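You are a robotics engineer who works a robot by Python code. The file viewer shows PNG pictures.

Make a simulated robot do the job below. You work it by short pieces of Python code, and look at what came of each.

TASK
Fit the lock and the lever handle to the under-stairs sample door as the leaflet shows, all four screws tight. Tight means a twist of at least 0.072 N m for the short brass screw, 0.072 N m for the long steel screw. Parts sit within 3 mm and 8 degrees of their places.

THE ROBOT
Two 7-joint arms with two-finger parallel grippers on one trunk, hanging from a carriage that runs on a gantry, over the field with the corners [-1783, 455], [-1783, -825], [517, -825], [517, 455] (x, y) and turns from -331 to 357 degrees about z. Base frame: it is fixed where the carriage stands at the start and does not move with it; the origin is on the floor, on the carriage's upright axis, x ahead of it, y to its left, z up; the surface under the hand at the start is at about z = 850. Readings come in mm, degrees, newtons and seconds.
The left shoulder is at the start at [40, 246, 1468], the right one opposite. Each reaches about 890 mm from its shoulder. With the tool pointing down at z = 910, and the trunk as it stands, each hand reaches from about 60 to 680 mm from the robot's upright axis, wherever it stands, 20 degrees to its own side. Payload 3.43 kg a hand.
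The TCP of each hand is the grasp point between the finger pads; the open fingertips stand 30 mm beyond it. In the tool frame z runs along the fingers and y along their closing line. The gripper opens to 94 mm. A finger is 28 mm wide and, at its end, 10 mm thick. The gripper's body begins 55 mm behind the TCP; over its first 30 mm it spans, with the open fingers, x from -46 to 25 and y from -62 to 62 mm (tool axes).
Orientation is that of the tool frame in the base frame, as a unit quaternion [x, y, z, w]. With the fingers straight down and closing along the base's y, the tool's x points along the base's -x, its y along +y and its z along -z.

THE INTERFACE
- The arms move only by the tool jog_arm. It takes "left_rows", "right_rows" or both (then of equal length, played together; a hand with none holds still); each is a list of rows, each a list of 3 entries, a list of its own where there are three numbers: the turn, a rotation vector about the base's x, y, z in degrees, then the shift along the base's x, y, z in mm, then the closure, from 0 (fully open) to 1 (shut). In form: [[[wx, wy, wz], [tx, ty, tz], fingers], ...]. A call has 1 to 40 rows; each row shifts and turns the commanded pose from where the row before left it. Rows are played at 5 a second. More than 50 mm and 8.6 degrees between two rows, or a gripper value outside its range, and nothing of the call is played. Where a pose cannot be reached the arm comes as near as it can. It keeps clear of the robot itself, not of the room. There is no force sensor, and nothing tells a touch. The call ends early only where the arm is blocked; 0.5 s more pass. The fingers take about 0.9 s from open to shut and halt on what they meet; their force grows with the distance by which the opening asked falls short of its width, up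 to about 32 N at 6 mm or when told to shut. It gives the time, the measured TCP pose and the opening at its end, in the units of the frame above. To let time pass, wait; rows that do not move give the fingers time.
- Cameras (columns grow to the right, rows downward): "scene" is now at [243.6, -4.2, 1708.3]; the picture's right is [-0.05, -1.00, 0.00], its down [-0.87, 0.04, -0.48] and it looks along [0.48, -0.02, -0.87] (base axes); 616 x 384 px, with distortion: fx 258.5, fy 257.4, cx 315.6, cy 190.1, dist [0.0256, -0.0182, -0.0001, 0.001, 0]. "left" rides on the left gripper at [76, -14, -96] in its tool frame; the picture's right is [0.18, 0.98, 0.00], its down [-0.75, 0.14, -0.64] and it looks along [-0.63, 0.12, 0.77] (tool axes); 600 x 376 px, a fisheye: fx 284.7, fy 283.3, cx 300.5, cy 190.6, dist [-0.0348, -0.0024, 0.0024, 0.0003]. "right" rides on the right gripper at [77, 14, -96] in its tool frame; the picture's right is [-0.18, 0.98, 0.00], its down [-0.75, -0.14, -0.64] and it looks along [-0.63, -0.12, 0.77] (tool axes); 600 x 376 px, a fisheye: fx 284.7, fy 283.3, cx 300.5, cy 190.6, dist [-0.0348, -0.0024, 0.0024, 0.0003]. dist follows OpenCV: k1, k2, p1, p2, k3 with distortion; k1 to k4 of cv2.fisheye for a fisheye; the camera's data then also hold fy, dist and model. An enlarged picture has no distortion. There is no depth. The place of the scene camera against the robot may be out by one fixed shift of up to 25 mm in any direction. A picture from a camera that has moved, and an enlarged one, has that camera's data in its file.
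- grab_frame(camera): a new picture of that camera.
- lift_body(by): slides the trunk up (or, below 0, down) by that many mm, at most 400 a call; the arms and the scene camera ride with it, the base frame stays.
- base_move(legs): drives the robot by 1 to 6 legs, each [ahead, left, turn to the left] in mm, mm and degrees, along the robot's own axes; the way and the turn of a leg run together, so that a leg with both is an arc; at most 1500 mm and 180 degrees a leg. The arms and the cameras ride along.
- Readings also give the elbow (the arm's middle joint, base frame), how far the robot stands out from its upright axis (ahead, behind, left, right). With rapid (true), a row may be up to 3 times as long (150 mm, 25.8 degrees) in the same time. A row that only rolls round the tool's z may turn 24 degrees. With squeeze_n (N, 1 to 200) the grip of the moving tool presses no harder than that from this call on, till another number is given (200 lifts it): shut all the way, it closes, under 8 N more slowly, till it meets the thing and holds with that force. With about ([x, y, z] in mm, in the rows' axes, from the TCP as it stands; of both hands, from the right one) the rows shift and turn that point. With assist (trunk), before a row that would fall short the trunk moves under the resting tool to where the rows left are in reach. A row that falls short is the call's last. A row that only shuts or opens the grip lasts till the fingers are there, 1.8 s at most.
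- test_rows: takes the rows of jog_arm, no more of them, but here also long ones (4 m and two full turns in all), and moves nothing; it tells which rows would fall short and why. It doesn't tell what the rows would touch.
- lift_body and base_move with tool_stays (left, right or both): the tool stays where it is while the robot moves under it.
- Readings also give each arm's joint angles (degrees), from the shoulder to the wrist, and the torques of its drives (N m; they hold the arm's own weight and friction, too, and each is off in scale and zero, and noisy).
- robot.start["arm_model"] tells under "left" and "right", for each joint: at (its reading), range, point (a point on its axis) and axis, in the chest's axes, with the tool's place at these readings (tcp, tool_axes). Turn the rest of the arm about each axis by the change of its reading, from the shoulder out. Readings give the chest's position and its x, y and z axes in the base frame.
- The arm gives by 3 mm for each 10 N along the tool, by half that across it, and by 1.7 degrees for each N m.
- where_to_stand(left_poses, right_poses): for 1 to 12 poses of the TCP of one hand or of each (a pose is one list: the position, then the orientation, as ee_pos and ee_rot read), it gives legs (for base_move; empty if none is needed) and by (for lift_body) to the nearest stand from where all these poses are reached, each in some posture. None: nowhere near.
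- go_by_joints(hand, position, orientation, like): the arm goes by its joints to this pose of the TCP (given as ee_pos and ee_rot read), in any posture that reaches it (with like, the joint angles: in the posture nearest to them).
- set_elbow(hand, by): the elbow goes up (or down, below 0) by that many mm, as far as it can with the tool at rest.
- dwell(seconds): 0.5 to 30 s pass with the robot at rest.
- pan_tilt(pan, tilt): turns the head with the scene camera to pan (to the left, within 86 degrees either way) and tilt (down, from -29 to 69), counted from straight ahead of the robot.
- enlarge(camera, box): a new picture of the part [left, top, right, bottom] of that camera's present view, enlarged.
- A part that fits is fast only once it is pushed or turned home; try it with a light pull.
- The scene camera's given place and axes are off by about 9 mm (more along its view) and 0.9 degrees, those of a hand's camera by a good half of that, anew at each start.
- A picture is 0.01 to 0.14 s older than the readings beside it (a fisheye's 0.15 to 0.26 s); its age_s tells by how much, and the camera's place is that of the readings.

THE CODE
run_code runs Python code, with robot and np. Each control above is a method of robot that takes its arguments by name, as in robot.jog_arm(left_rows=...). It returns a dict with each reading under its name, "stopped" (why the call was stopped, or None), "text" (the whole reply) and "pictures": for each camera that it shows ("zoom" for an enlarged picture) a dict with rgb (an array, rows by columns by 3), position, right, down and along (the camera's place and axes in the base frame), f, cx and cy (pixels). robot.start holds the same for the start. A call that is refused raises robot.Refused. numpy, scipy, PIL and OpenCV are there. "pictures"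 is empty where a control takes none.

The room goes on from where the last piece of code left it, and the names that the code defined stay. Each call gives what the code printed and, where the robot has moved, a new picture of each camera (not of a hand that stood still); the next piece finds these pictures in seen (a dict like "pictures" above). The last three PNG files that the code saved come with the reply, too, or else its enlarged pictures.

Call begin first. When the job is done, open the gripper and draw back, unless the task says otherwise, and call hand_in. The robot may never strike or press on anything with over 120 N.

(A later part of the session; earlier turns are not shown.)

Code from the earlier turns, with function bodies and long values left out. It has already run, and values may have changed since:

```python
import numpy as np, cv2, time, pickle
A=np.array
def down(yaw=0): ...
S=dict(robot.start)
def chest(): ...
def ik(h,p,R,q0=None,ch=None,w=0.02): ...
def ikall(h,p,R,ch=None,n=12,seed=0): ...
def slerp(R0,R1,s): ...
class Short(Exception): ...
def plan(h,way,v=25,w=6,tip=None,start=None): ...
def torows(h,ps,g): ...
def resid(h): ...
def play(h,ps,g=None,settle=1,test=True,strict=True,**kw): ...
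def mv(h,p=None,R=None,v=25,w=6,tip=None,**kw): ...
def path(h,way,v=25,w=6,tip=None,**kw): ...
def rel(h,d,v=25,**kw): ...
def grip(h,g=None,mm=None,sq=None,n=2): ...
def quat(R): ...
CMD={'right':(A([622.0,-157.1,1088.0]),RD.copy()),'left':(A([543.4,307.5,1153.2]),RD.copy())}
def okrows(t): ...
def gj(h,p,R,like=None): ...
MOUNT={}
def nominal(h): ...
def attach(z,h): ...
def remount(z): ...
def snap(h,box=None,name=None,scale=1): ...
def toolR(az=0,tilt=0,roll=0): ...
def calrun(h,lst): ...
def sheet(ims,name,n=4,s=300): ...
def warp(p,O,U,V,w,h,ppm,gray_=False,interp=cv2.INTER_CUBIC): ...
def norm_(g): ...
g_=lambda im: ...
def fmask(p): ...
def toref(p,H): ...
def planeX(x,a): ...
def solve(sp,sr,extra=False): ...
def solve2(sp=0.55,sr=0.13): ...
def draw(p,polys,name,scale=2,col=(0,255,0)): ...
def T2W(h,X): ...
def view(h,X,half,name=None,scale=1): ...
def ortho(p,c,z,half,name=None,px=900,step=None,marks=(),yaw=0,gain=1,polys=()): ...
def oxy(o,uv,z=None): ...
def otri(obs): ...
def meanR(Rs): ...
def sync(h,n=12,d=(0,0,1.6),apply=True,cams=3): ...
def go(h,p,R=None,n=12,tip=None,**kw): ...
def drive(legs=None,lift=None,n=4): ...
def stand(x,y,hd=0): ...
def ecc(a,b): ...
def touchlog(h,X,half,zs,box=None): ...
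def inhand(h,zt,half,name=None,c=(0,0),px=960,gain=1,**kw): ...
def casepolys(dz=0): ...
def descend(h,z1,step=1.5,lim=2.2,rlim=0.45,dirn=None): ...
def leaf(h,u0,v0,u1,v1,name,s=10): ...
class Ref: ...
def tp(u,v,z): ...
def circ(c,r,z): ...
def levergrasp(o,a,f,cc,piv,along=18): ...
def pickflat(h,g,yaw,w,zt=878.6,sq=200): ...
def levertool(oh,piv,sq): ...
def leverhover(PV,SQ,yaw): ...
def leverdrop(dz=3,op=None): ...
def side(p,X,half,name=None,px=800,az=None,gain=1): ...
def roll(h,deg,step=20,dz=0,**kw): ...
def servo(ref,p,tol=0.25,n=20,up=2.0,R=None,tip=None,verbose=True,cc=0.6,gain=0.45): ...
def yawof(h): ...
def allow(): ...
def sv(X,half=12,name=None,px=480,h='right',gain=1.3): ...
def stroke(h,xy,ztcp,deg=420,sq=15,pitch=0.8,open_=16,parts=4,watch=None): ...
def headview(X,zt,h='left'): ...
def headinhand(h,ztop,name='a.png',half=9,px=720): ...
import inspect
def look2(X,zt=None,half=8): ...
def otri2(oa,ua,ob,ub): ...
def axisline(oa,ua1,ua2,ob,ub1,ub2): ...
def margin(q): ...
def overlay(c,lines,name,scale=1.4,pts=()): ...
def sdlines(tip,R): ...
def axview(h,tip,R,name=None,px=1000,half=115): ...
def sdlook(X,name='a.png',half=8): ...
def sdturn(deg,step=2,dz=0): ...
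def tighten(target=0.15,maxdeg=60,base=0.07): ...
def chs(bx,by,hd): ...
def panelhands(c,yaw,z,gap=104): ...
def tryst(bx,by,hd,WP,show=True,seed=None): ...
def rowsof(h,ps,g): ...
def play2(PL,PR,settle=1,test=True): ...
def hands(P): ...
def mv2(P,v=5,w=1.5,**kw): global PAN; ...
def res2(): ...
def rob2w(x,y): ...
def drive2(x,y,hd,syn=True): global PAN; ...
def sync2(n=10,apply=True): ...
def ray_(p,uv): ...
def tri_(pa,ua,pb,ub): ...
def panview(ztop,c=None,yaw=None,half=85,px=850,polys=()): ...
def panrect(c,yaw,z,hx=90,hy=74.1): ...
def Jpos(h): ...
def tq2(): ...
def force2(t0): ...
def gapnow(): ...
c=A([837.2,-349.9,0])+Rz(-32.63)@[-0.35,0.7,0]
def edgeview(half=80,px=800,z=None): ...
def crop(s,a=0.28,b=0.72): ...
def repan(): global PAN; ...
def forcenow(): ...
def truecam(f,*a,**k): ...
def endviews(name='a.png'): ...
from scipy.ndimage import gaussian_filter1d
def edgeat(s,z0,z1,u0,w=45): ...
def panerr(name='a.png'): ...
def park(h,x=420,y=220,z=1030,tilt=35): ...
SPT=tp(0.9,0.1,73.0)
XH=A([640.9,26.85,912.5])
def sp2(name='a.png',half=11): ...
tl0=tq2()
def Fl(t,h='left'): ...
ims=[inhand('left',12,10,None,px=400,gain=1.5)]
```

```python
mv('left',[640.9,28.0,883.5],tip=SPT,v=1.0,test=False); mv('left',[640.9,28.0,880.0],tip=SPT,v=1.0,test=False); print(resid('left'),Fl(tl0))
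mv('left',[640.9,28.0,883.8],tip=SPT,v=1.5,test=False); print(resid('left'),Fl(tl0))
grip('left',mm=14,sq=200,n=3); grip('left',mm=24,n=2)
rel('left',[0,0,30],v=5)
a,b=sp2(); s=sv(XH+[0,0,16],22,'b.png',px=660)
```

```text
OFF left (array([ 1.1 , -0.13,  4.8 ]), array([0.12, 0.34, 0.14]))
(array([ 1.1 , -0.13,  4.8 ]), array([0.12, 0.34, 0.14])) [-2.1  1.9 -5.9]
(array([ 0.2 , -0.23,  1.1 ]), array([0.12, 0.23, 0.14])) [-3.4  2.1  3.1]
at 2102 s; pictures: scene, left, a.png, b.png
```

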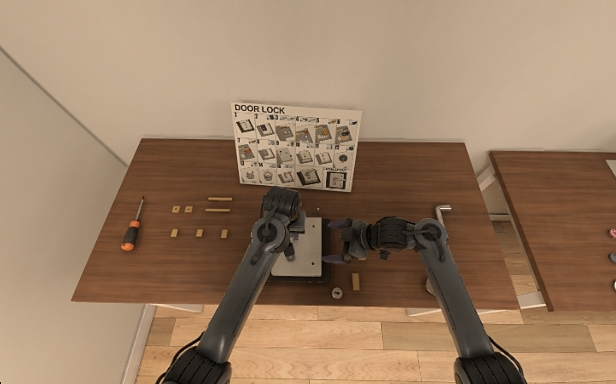

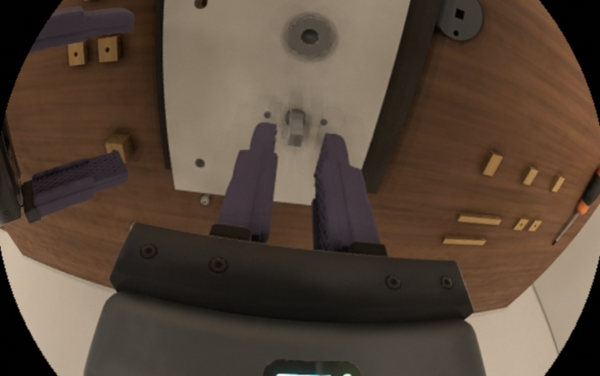

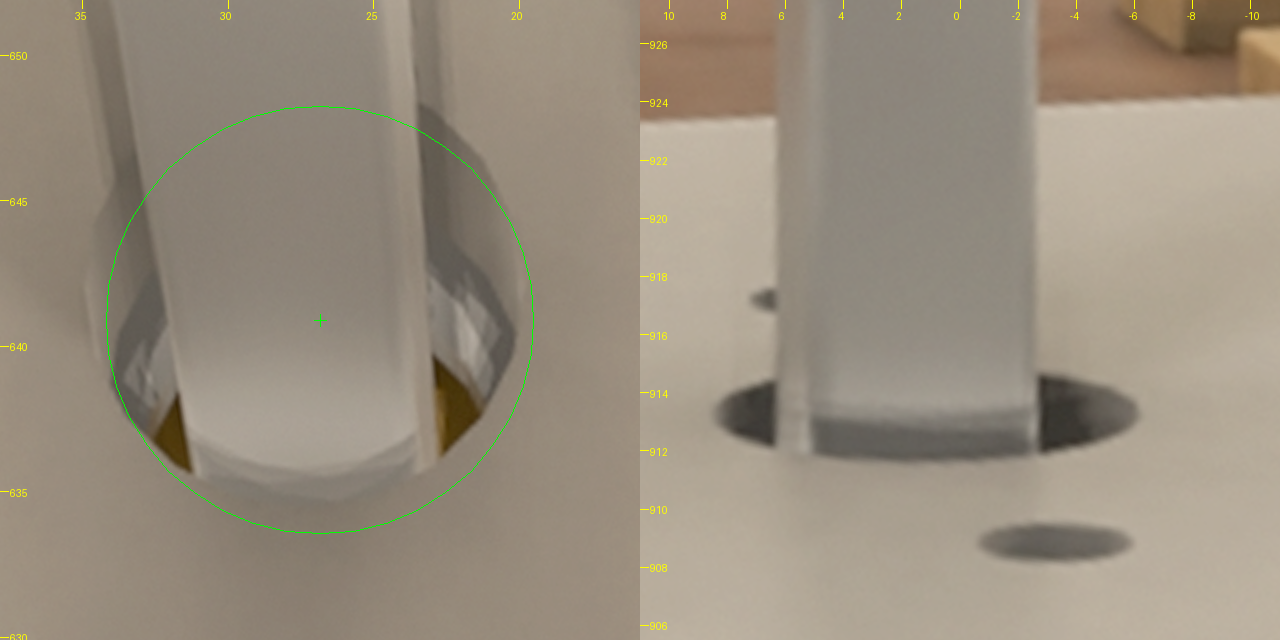

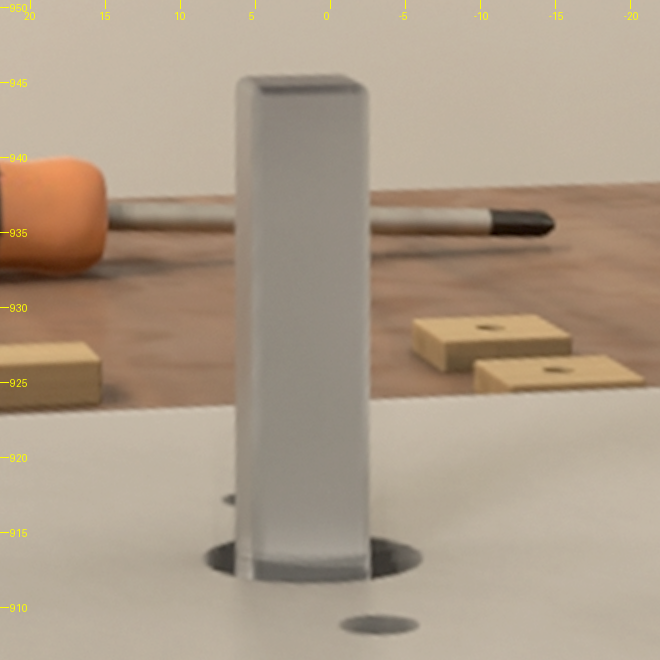

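```python
mv('left',[620,90,995],down(-20),v=12); grip('left',mm=66,n=2)
mv('left',[535,152,960],down(-85.7),v=12,w=7); print(go('left',[535.1,151.6,925],down(-85.7),v=10),S['left_joint angles'])
c=view('left',[535,151.6,855],42); o=ortho(c,(535.1,151.6),855.8,32,'a.png',px=896,gain=1.6,polys=[circ((535.1,151.6),25,855.8)],marks=[(535.1,151.6)])
```

```text
Traceback (most recent call last):
  File "code193", line 1, in <module>
    mv('left',[620,90,995],down(-20),v=12); grip('left',mm=66,n=2)
    ~~^^^^^^^^^^^^^^^^^^^^^^^^^^^^^^^^^^^^
Short: test: left hand would fall short: row 6 (row 6: the arm would meet the robot's body; short by 11.0 mm and 3.0 degrees; another posture of the arm reaches the last pose; with assist the robot looks for a place from which the rows are in reach)
at 2102 s; pictures: scene
```

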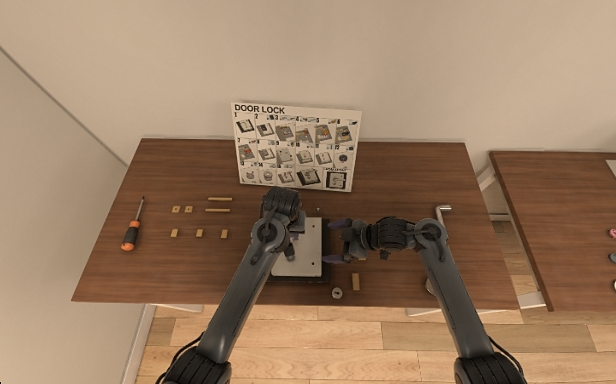

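```python
stand(90,-60)
mv('left',[570,110,980],down(-30),v=12); grip('left',mm=66,n=2)
mv('left',[535,152,955],down(-85.7),v=12,w=7); print(go('left',[535.1,151.6,925],down(-85.7),v=10),S['left_joint angles'])
c=view('left',[535,151.6,855],42); o=ortho(c,(535.1,151.6),855.8,32,'a.png',px=896,gain=1.6,polys=[circ((535.1,151.6),25,855.8)],marks=[(535.1,151.6)])
```

```text
drive None [90.6, -66.7, 0.7] [87.0, -63.5, 1467.0] []
(array([-0.36, -0.21, -0.  ]), array([-0.07,  0.03,  0.03])) [5.2, -1.4, 2.6, 87.1, -34.1, -92.8, -54.9]
at 2122 s; pictures: scene, right, left, a.png
```

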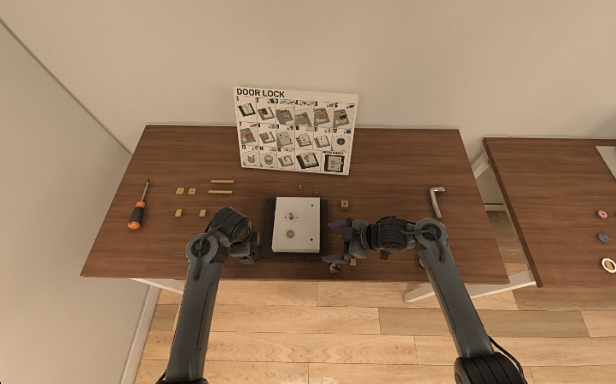

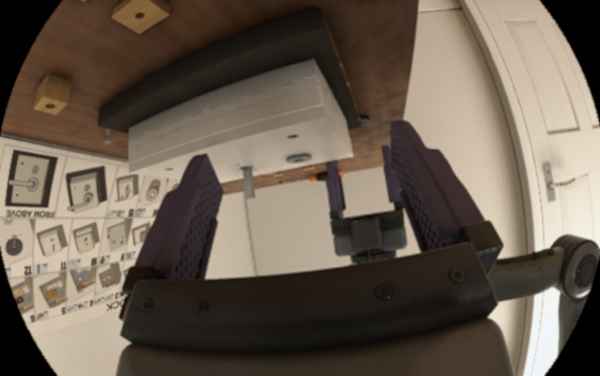

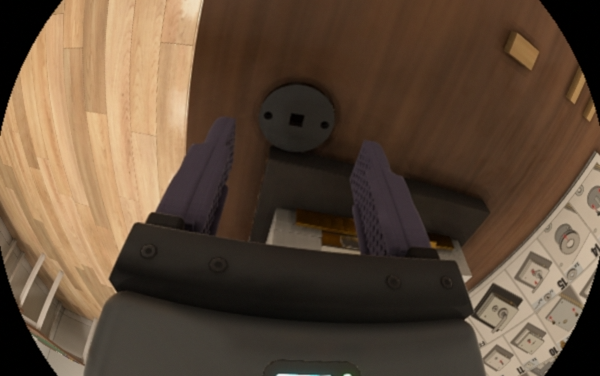

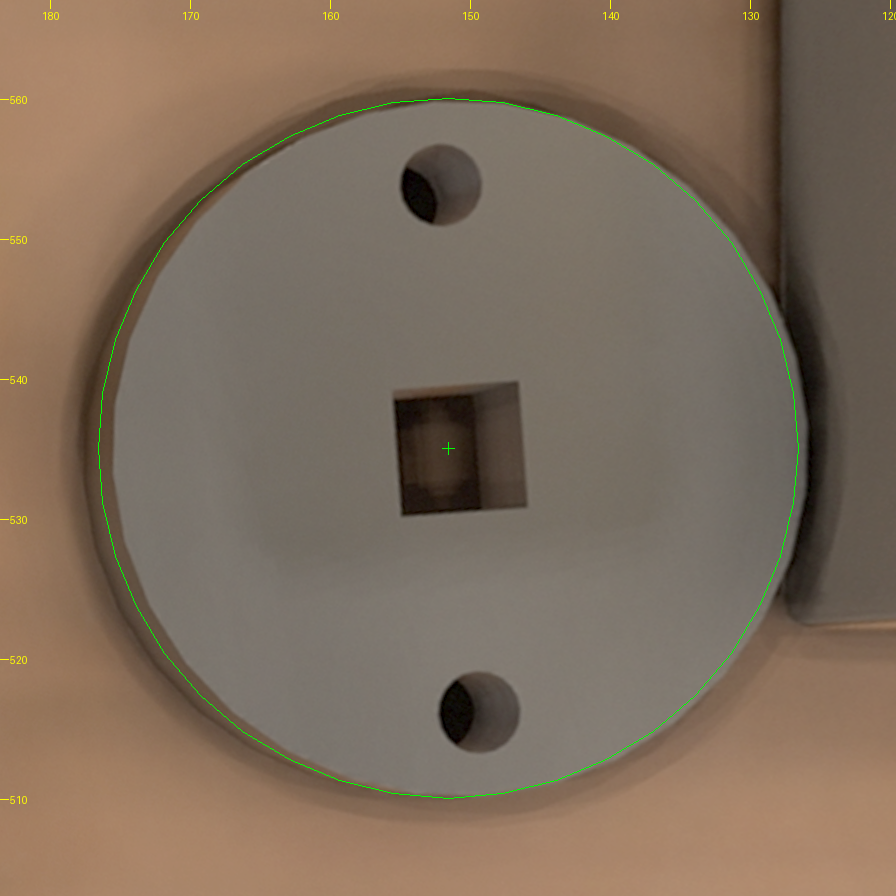

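```python
pickflat('left',(535.1,151.2),-85.8,52,zt=879.3)
rel('left',[0,0,30],v=10)
a=inhand('left',24,32,'a.png',px=896,gain=1.6,marks=[(0,0,-24)],polys=[circ((0,0),25,-24)])
```

```text
48.4 (array([1. , 1.2, 0. ]), array([-0.16, -0.01, -0.39]))
48.4
at 2132 s; pictures: scene, left, a.png
```

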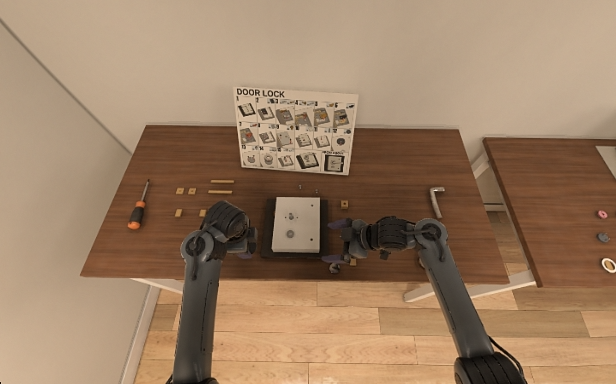

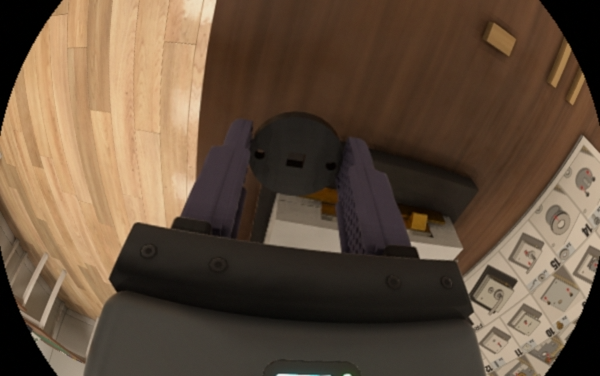

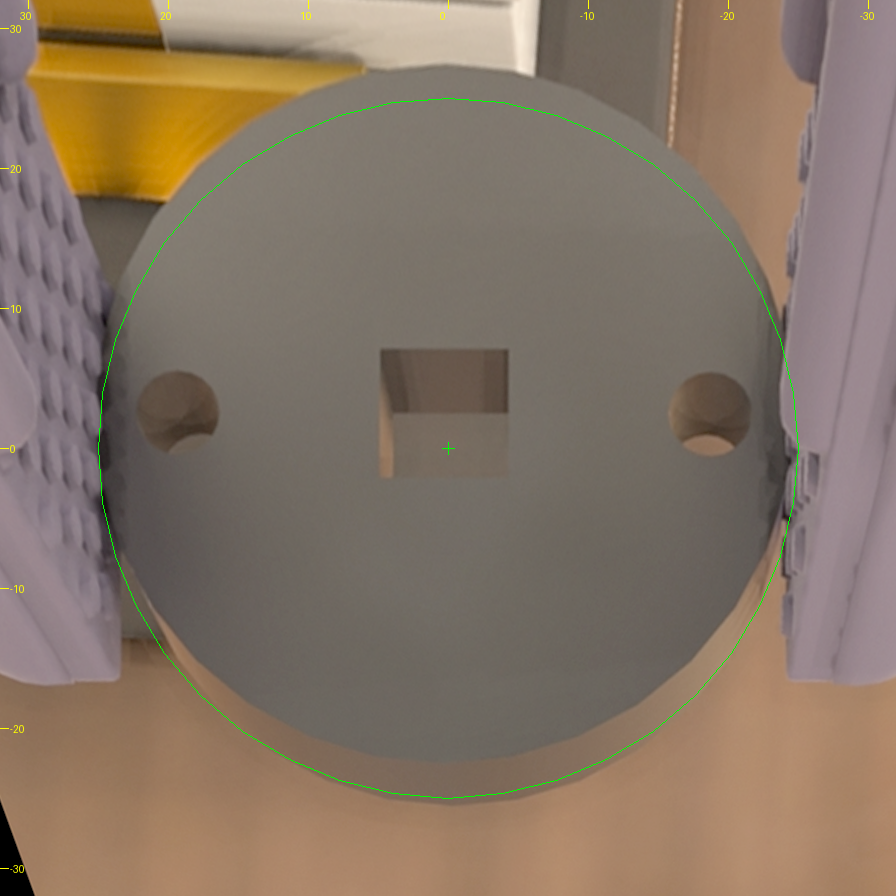

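```python
RP=tp(2.5,0.32,31)
mv('right',[620,-105,962],toolR(80,45,0),v=15); print(sync('right',6))
mv('left',[600,130,985],down(-40),v=12,w=6); mv('left',[670,60,990],down(-1),v=12,w=6)
print(go('left',[672,27,952],down(-1),tip=RP,v=8),S['left_joint angles'])
c=view('left',[620,27,925],60); o1=ortho(c,(641,27),945.3,12,None,px=600,gain=1.2); o2=ortho(c,(584,27),916.5,16,None,px=600,gain=1.2)
sheet([o1,o2],'a.png',2,600); s=sv(A([641,27,935]),25,'b.png',px=750)
```

```text
(array([-1.13,  1.12,  0.13]), array([ 0.07,  0.01, -0.14]))
(array([0.26, 0.98, 1.56]), array([ 0.05, -0.1 , -0.06])) [31.0, -9.3, -15.5, 59.1, 7.9, -91.2, 8.2]
at 2151 s; pictures: scene, right, left, a.png, b.png
```

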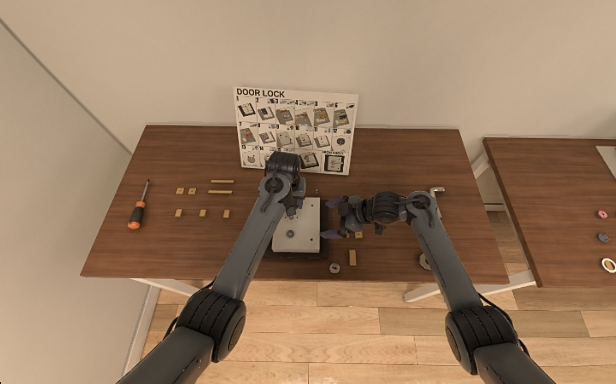

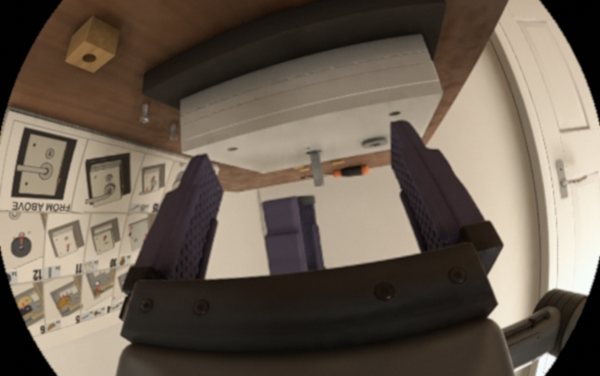

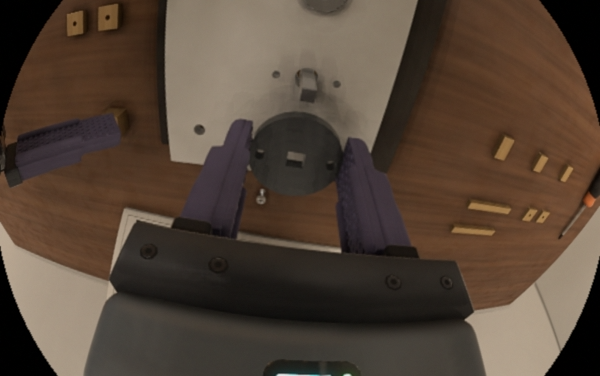

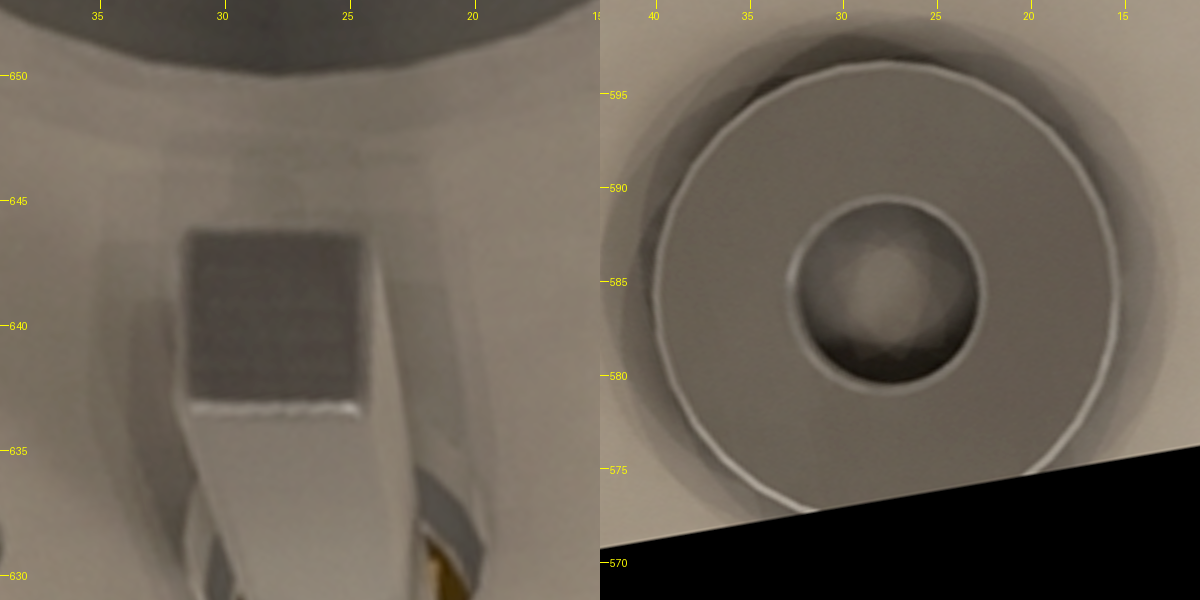

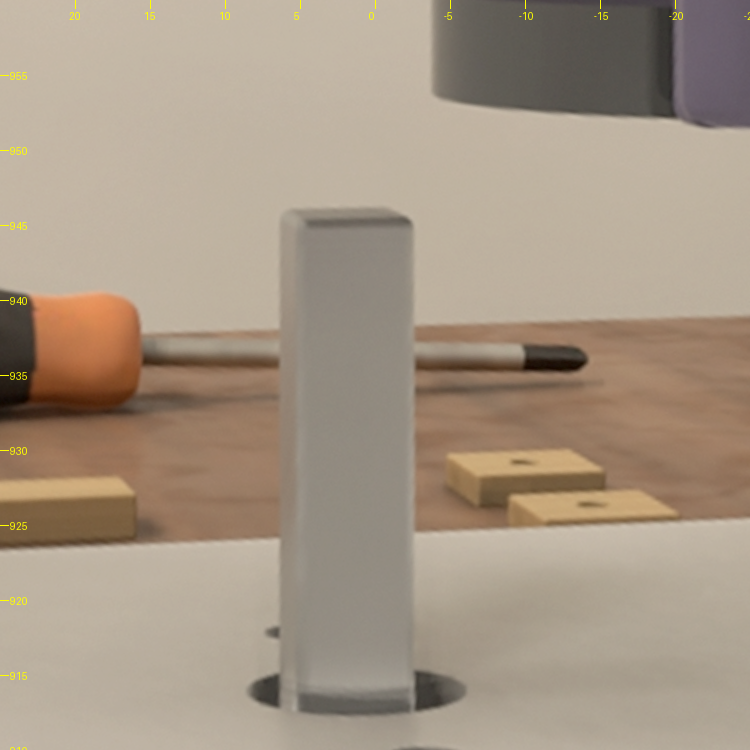

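```python
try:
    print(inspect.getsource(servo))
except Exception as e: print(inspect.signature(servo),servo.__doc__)
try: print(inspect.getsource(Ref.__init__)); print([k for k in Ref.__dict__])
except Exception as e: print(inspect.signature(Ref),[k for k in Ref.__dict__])
def bossxy(h='left',z=916.5):
    """centre of the keyhole boss's bore as this camera sees it"""
    o=ortho(view(h,[584.3,27.7,z],18),(584.3,27.7),z,8,None,px=400); g=cv2.GaussianBlur(o['raw'].mean(2).astype(np.float32),(0,0),2)
    c=A([200.,200.]); 
    for it in range(3):
        P=[]
        for t in np.linspace(0,2*np.pi,48,endpoint=False):
            r=np.arange(85,160,0.5); pts=c+np.outer(r,[np.cos(t),np.sin(t)]); v=cv2.remap(g,pts[:,0].astype(np.float32)[None],pts[:,1].astype(np.float32)[None],cv2.INTER_LINEAR,borderMode=cv2.BORDER_REPLICATE)[0]
            P.append(pts[np.argmax(v-gaussian_filter1d(v,20))])
        P=A(P); from scipy.optimize import least_squares
        s=least_squares(lambda q:np.hypot(*(P-q[:2]).T)-q[2],[c[0],c[1],128],loss='cauchy',f_scale=2).x; c=s[:2]
    return oxy(o,c+0.5)[:2],s[2]/25,o
b0=bossxy(); print(b0[:2])
mv('left',[640.3,28.05,950],down(-0.3),tip=RP,v=5,test=False); b1=bossxy(); print(b1[:2],resid('left'))
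s=sv(A([641,27,945]),32,None,px=700); sheet([b0[2],b1[2],s],'a.png',3,500)
```

```text
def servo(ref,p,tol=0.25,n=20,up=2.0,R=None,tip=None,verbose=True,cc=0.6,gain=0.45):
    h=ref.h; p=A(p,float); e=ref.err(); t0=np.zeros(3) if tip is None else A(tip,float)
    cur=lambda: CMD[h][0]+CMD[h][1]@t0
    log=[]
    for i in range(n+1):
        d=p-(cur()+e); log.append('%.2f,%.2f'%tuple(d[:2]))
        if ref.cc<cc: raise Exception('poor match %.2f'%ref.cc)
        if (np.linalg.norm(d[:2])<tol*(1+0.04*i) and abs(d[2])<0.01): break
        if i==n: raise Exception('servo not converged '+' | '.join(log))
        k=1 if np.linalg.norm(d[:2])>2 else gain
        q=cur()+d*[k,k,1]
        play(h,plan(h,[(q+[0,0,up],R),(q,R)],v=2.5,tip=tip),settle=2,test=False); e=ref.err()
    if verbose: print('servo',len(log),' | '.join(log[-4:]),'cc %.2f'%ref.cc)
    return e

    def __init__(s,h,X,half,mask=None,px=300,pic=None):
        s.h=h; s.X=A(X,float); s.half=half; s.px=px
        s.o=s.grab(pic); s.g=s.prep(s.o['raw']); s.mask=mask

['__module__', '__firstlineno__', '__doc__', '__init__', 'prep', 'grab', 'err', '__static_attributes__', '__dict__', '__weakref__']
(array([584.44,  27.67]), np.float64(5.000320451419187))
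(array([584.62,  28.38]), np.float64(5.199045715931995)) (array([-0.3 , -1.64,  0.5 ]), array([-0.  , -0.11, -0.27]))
at 2153 s; pictures: scene, left, a.png
```

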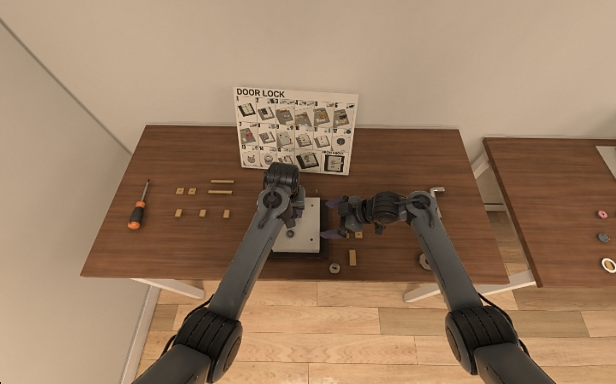

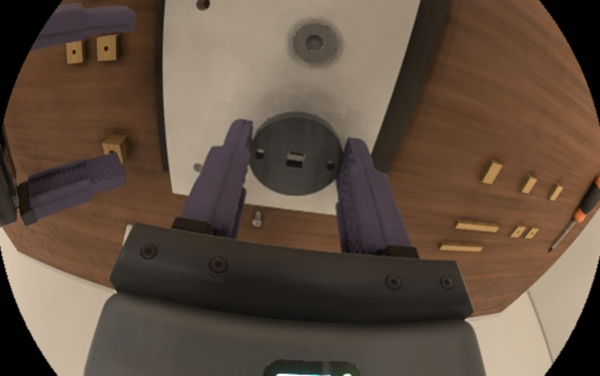

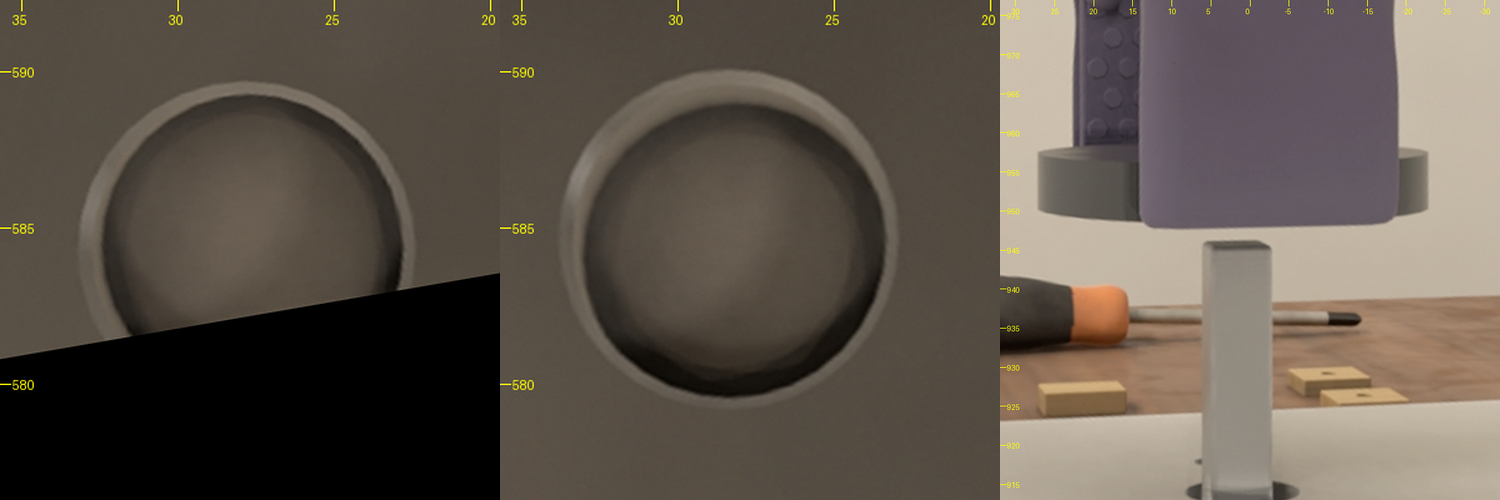

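```python
mv('left',[640.85,28.7,948],tip=RP,v=1.5,test=False); print(bossxy()[:2]); tl0=tq2()
for z in [946.5,945.2,944,942.7,941.4]:
    mv('left',[640.85,28.7,z],tip=RP,v=1.5,test=False); print(z,resid('left'),Fl(tl0))
    if resid('left')[0][2]>2.2: break
print(bossxy()[:2])
a=inhand('left',24,28,None,c=(2.5,0),px=700,gain=1.8); s=sv(A([641,27,945]),32,None,px=700); sheet([a,s],'a.png',2,700)
```

```text
(array([583.58,  29.1 ]), np.float64(5.164281156436983))
946.5 (array([ 0.05, -0.39, -0.6 ]), array([-0.  , -0.11, -0.27])) [-2.   1.3  1.1]
945.2 (array([-1.55, -1.89, -1.  ]), array([-0.  , -0.11, -0.27])) [-3.1  0.9  2.5]
944 (array([-0.05, -0.59, -0.7 ]), array([-0.  , -0.11, -0.27])) [-1.1  1.2 -0.7]
942.7 (array([ 1.65,  0.31, -1.  ]), array([-0.  , -0.11, -0.27])) [-2.6  2.1  3.2]
941.4 (array([ 0.85, -1.49,  0.1 ]), array([-0.  , -0.11, -0.27])) [-1.   1.5  0.6]
(array([583.5,  28.7]), np.float64(5.168062182140432))
at 2157 s; pictures: scene, left, a.png
```

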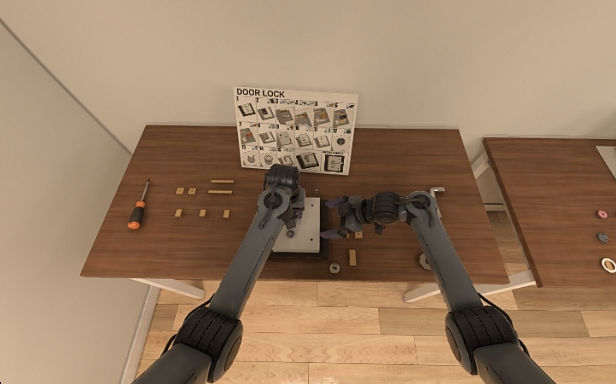

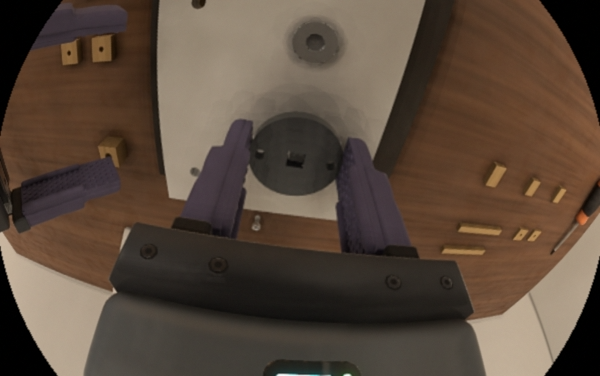

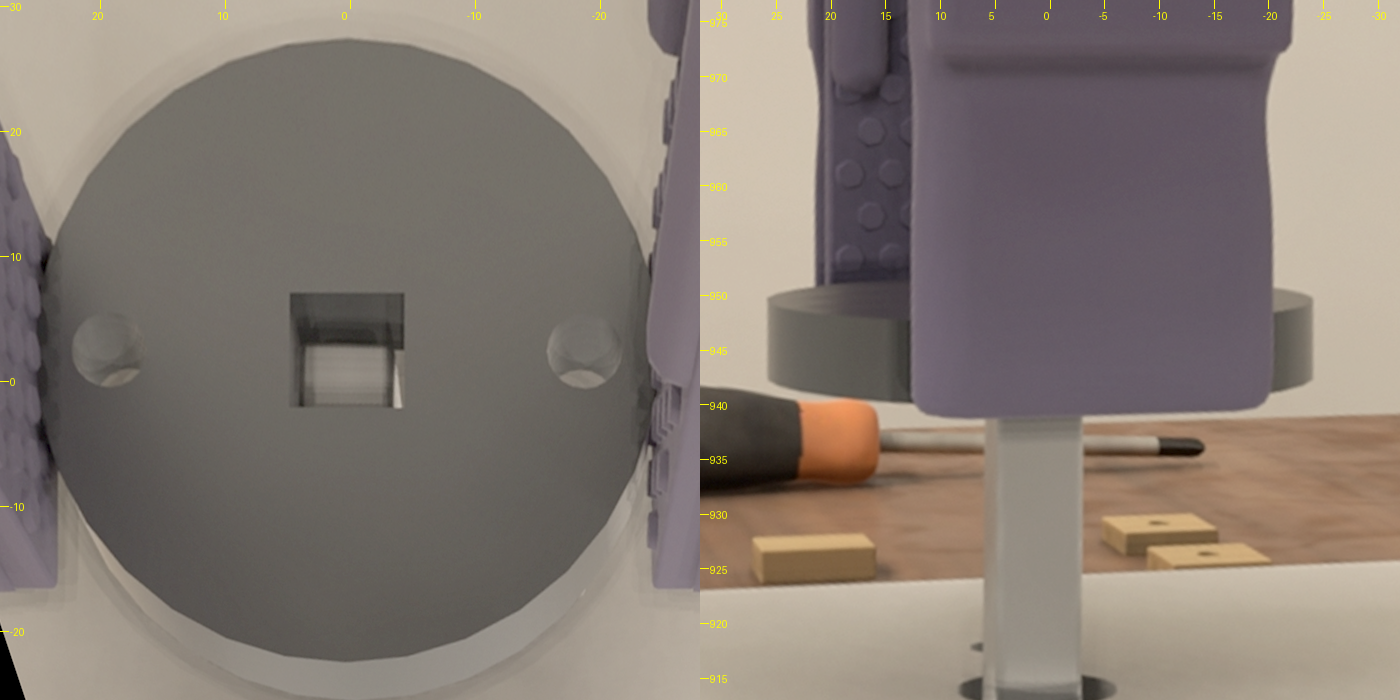

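```python
oH=ortho(c,(612,27),912.8,40,'b.png',px=1000,gain=1.2)
for z in [938,933,928,923,919,916]:
    mv('left',[640.5,28.7,z],tip=RP,v=1.7,test=False); print(z,resid('left'),Fl(tl0))
    if resid('left')[0][2]>2.2: break
print(bossxy()[:2])
a=ortho(view('left',[620,27,918],55),(612,27),923,45,None,px=700,gain=1.8); s=sv(A([641,27,925]),32,None,px=700); sheet([a,s],'a.png',2,700)
```

```text
938 (array([ 1.2 , -2.29,  0.2 ]), array([ 0.11, -0.11, -0.27])) [-0.2 -0.4 -0.8]
933 (array([-1.5 , -2.09, -0.2 ]), array([-0.  , -0.11, -0.27])) [-1.8  0.5  1. ]
928 (array([ 0.2 , -1.39, -0.9 ]), array([-0.  , -0.11, -0.27])) [-0.4  0.3 -0.5]
923 (array([ 0.6 , -1.99, -0.3 ]), array([-0.  , -0.11, -0.27])) [-3.2  1.4  1.1]
919 (array([-0.6 , -2.19,  0.1 ]), array([-0.  , -0.11, -0.27])) [-1.3  0.8  0.8]
916 (array([-0.5 , -1.99,  0.1 ]), array([-0.  , -0.11, -0.27])) [ 0.5 -0.1 -0.9]
(array([584.44,  29.  ]), np.float64(5.2075187696027605))
at 2162 s; pictures: scene, left, b.png, a.png
```

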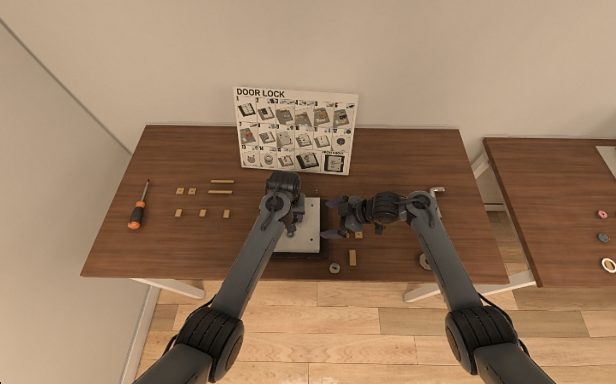

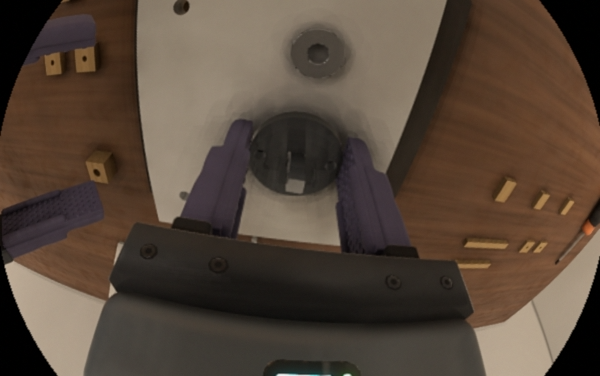

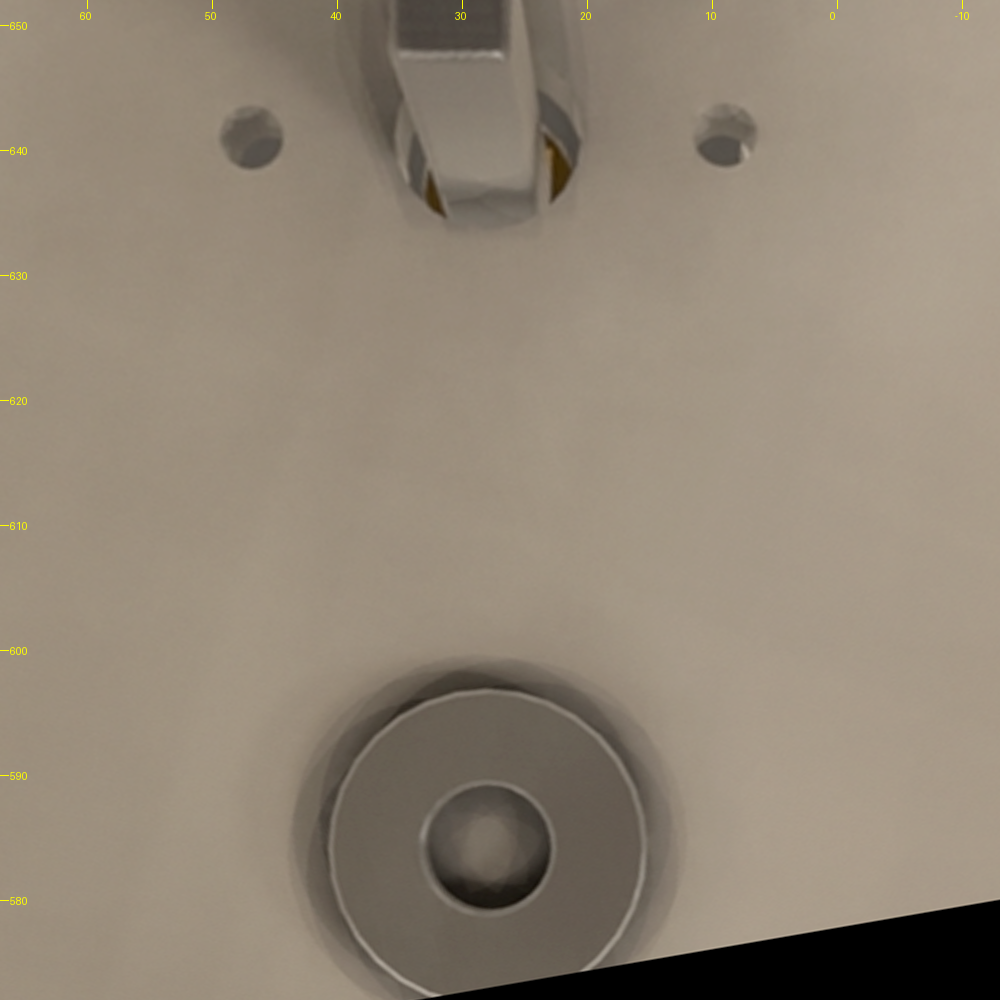

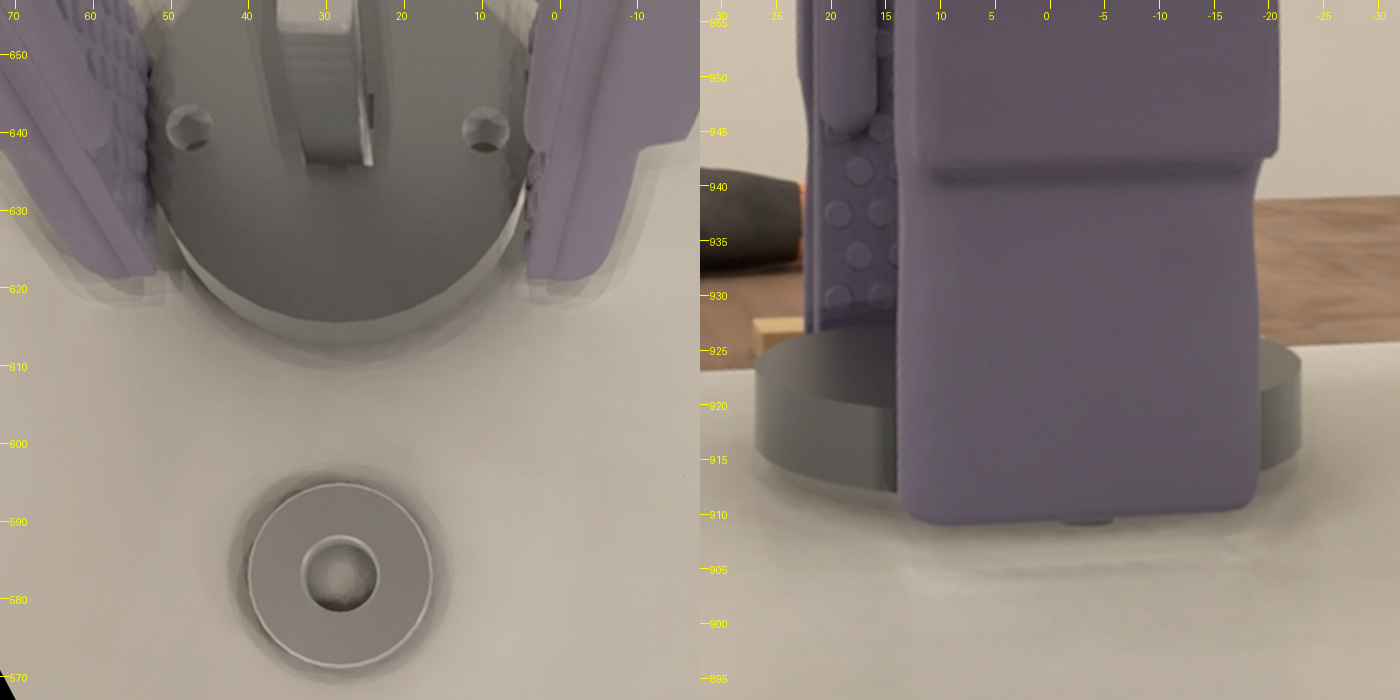

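```python
P=A([641.25,29.2]); 
for it in range(5):
    mv('left',[P[0],P[1],916.5],down(0.35),tip=RP,v=1.5,test=False); mv('left',[P[0],P[1],914.3],tip=RP,v=1.5,test=False)
    b=bossxy()[0]; d=b+[56.8,0.2]-P; print(b,d)
    if np.linalg.norm(d)<0.3: break
    P=P+0.6*d
for z in [913,911.8]:
    mv('left',[P[0],P[1],z],tip=RP,v=1.5,test=False); print(z,resid('left'),Fl(tl0),bossxy()[0]+[56.8,0.2]-P)
a=ortho(view('left',[620,27,918],55),(612,27),920,45,None,px=700,gain=1.8); s=sv(A([641,27,925]),32,None,px=700); sheet([a,s],'a.png',2,700)
```

```text
[584.05  29.6 ] [-0.4  0.6]
[584.16  28.85] [-0.05 -0.51]
[584.42  28.7 ] [ 0.24 -0.35]
[582.77  28.42] [-1.55 -0.42]
[584.33  29.04] [0.94 0.45]
913 (array([-0.36, -2.92,  0.1 ]), array([ 0.12, -0.23, -0.24])) [-1.1  1.7 -0.1] [-0.25  0.46]
911.8 (array([-0.16, -2.92,  1.1 ]), array([ 0.  , -0.23, -0.24])) [-1.3  1.5 -1.6] [-0.6   0.33]
at 2170 s; pictures: scene, a.png
```

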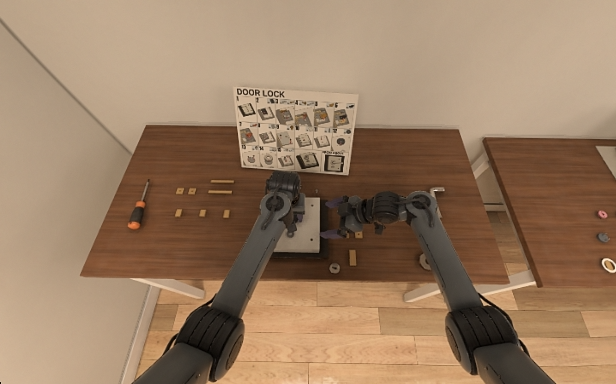

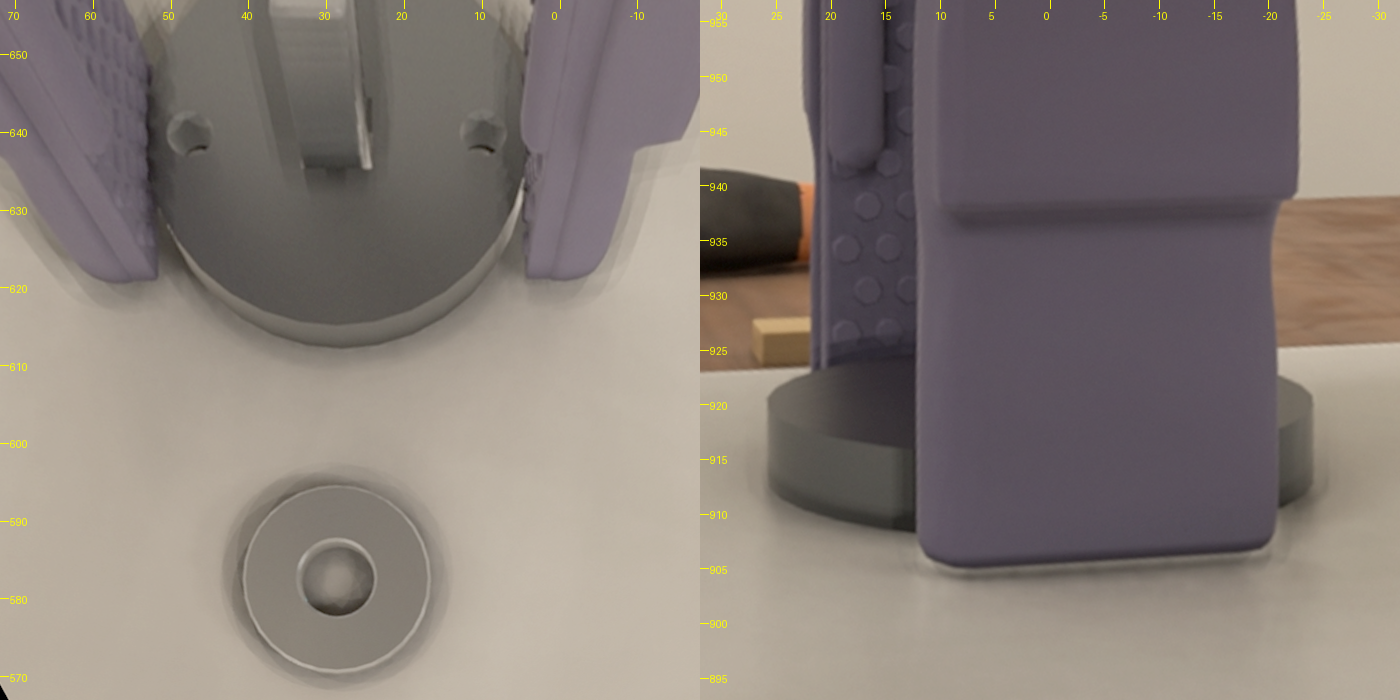

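```python
mv('left',[P[0],P[1],912.6],tip=RP,v=1.5,test=False)
grip('left',mm=54,n=3); grip('left',mm=64,n=2)
rel('left',[0,0,10],v=3); rel('left',[0,0,40],v=8)
def topview(h,X,Cz=1085,yaw=0,tilt=-9,half=26,px=1040,name='a.png',gain=2.0,roll_=0):
    R=toolR(yaw,tilt,roll_); p=A([X[0],X[1],Cz])-R@MOUNT[h][0]; go(h,p,R,n=6,v=12)
    c=view(h,X,half*1.15); return ortho(c,X[:2],X[2],half,name,px=px,gain=gain)
o=topview('left',A([641,27.5,920]),Cz=1100); print(CMD['left'][0],S['left_joint angles'])
```

```text
[703.53  40.03 988.83] [48.1, -11.7, -7.4, 31.2, 5.7, -89.1, 7.6]
at 2182 s; pictures: scene, left, a.png
```

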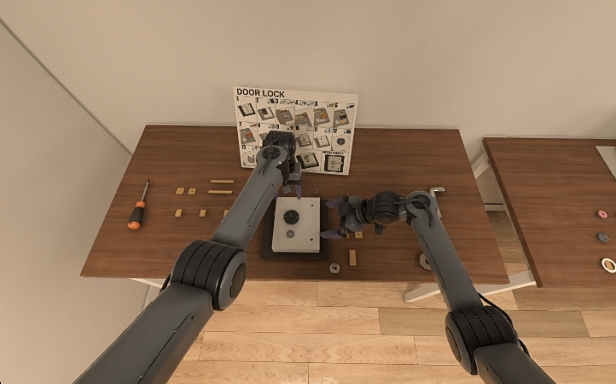

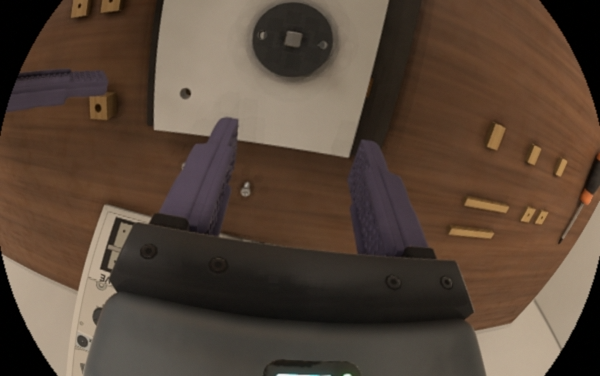

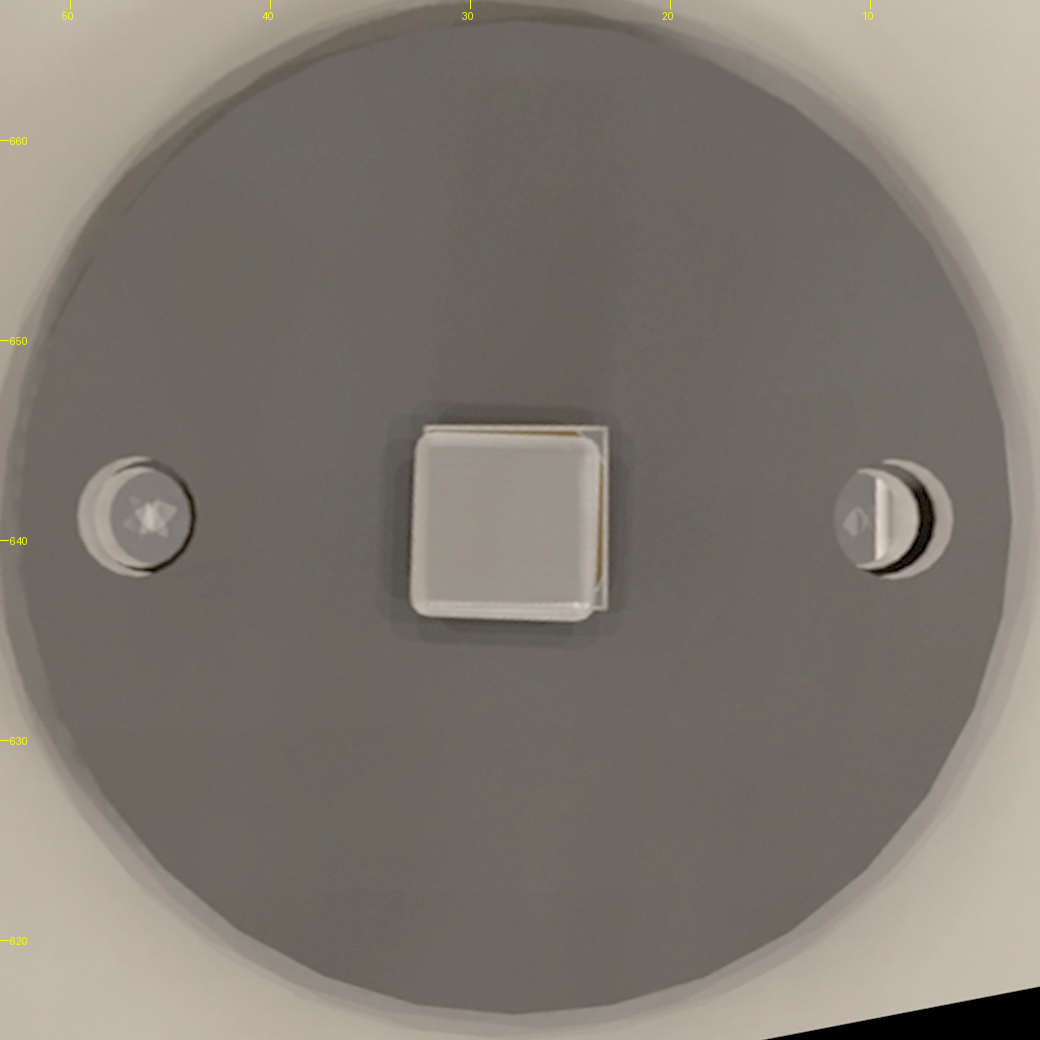

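```python
HL=A([641.2,46.85,920]); HR=A([641.1,9.05,920])
mv('left',[640,60,995],toolR(0,5,0),v=12); mv('left',[600,120,990],down(-90),v=12,w=7)
mv('right',[520,-200,975],toolR(60,45,0),v=15)
stand(260,-90)
grip('left',mm=17,n=2)
print(go('left',[790,14,930],down(-90),v=15),S['left_joint angles'])
print(go('right',[735,-160,948],toolR(75,45,0),v=15))
c=view('left',[785,-20,865],60); o=ortho(c,(789.5,6.8),869.3,14,'a.png',px=700,gain=1.3)
s=sv(A([789.5,6.8,862]),16,'b.png',px=800)
```

```text
drive None [257.2, -82.2, 0.9] [257.8, -87.2, 1466.4] []
(array([ 0.05, -0.05, -0.17]), array([0.01, 0.03, 0.13])) [23.7, -4.3, -13.5, 63.2, -28.6, -86.8, -48.1]
(array([-0.68, -0.21,  0.47]), array([ 0.07, -0.14, -0.15]))
at 2215 s; pictures: scene, right, left, a.png, b.png
```

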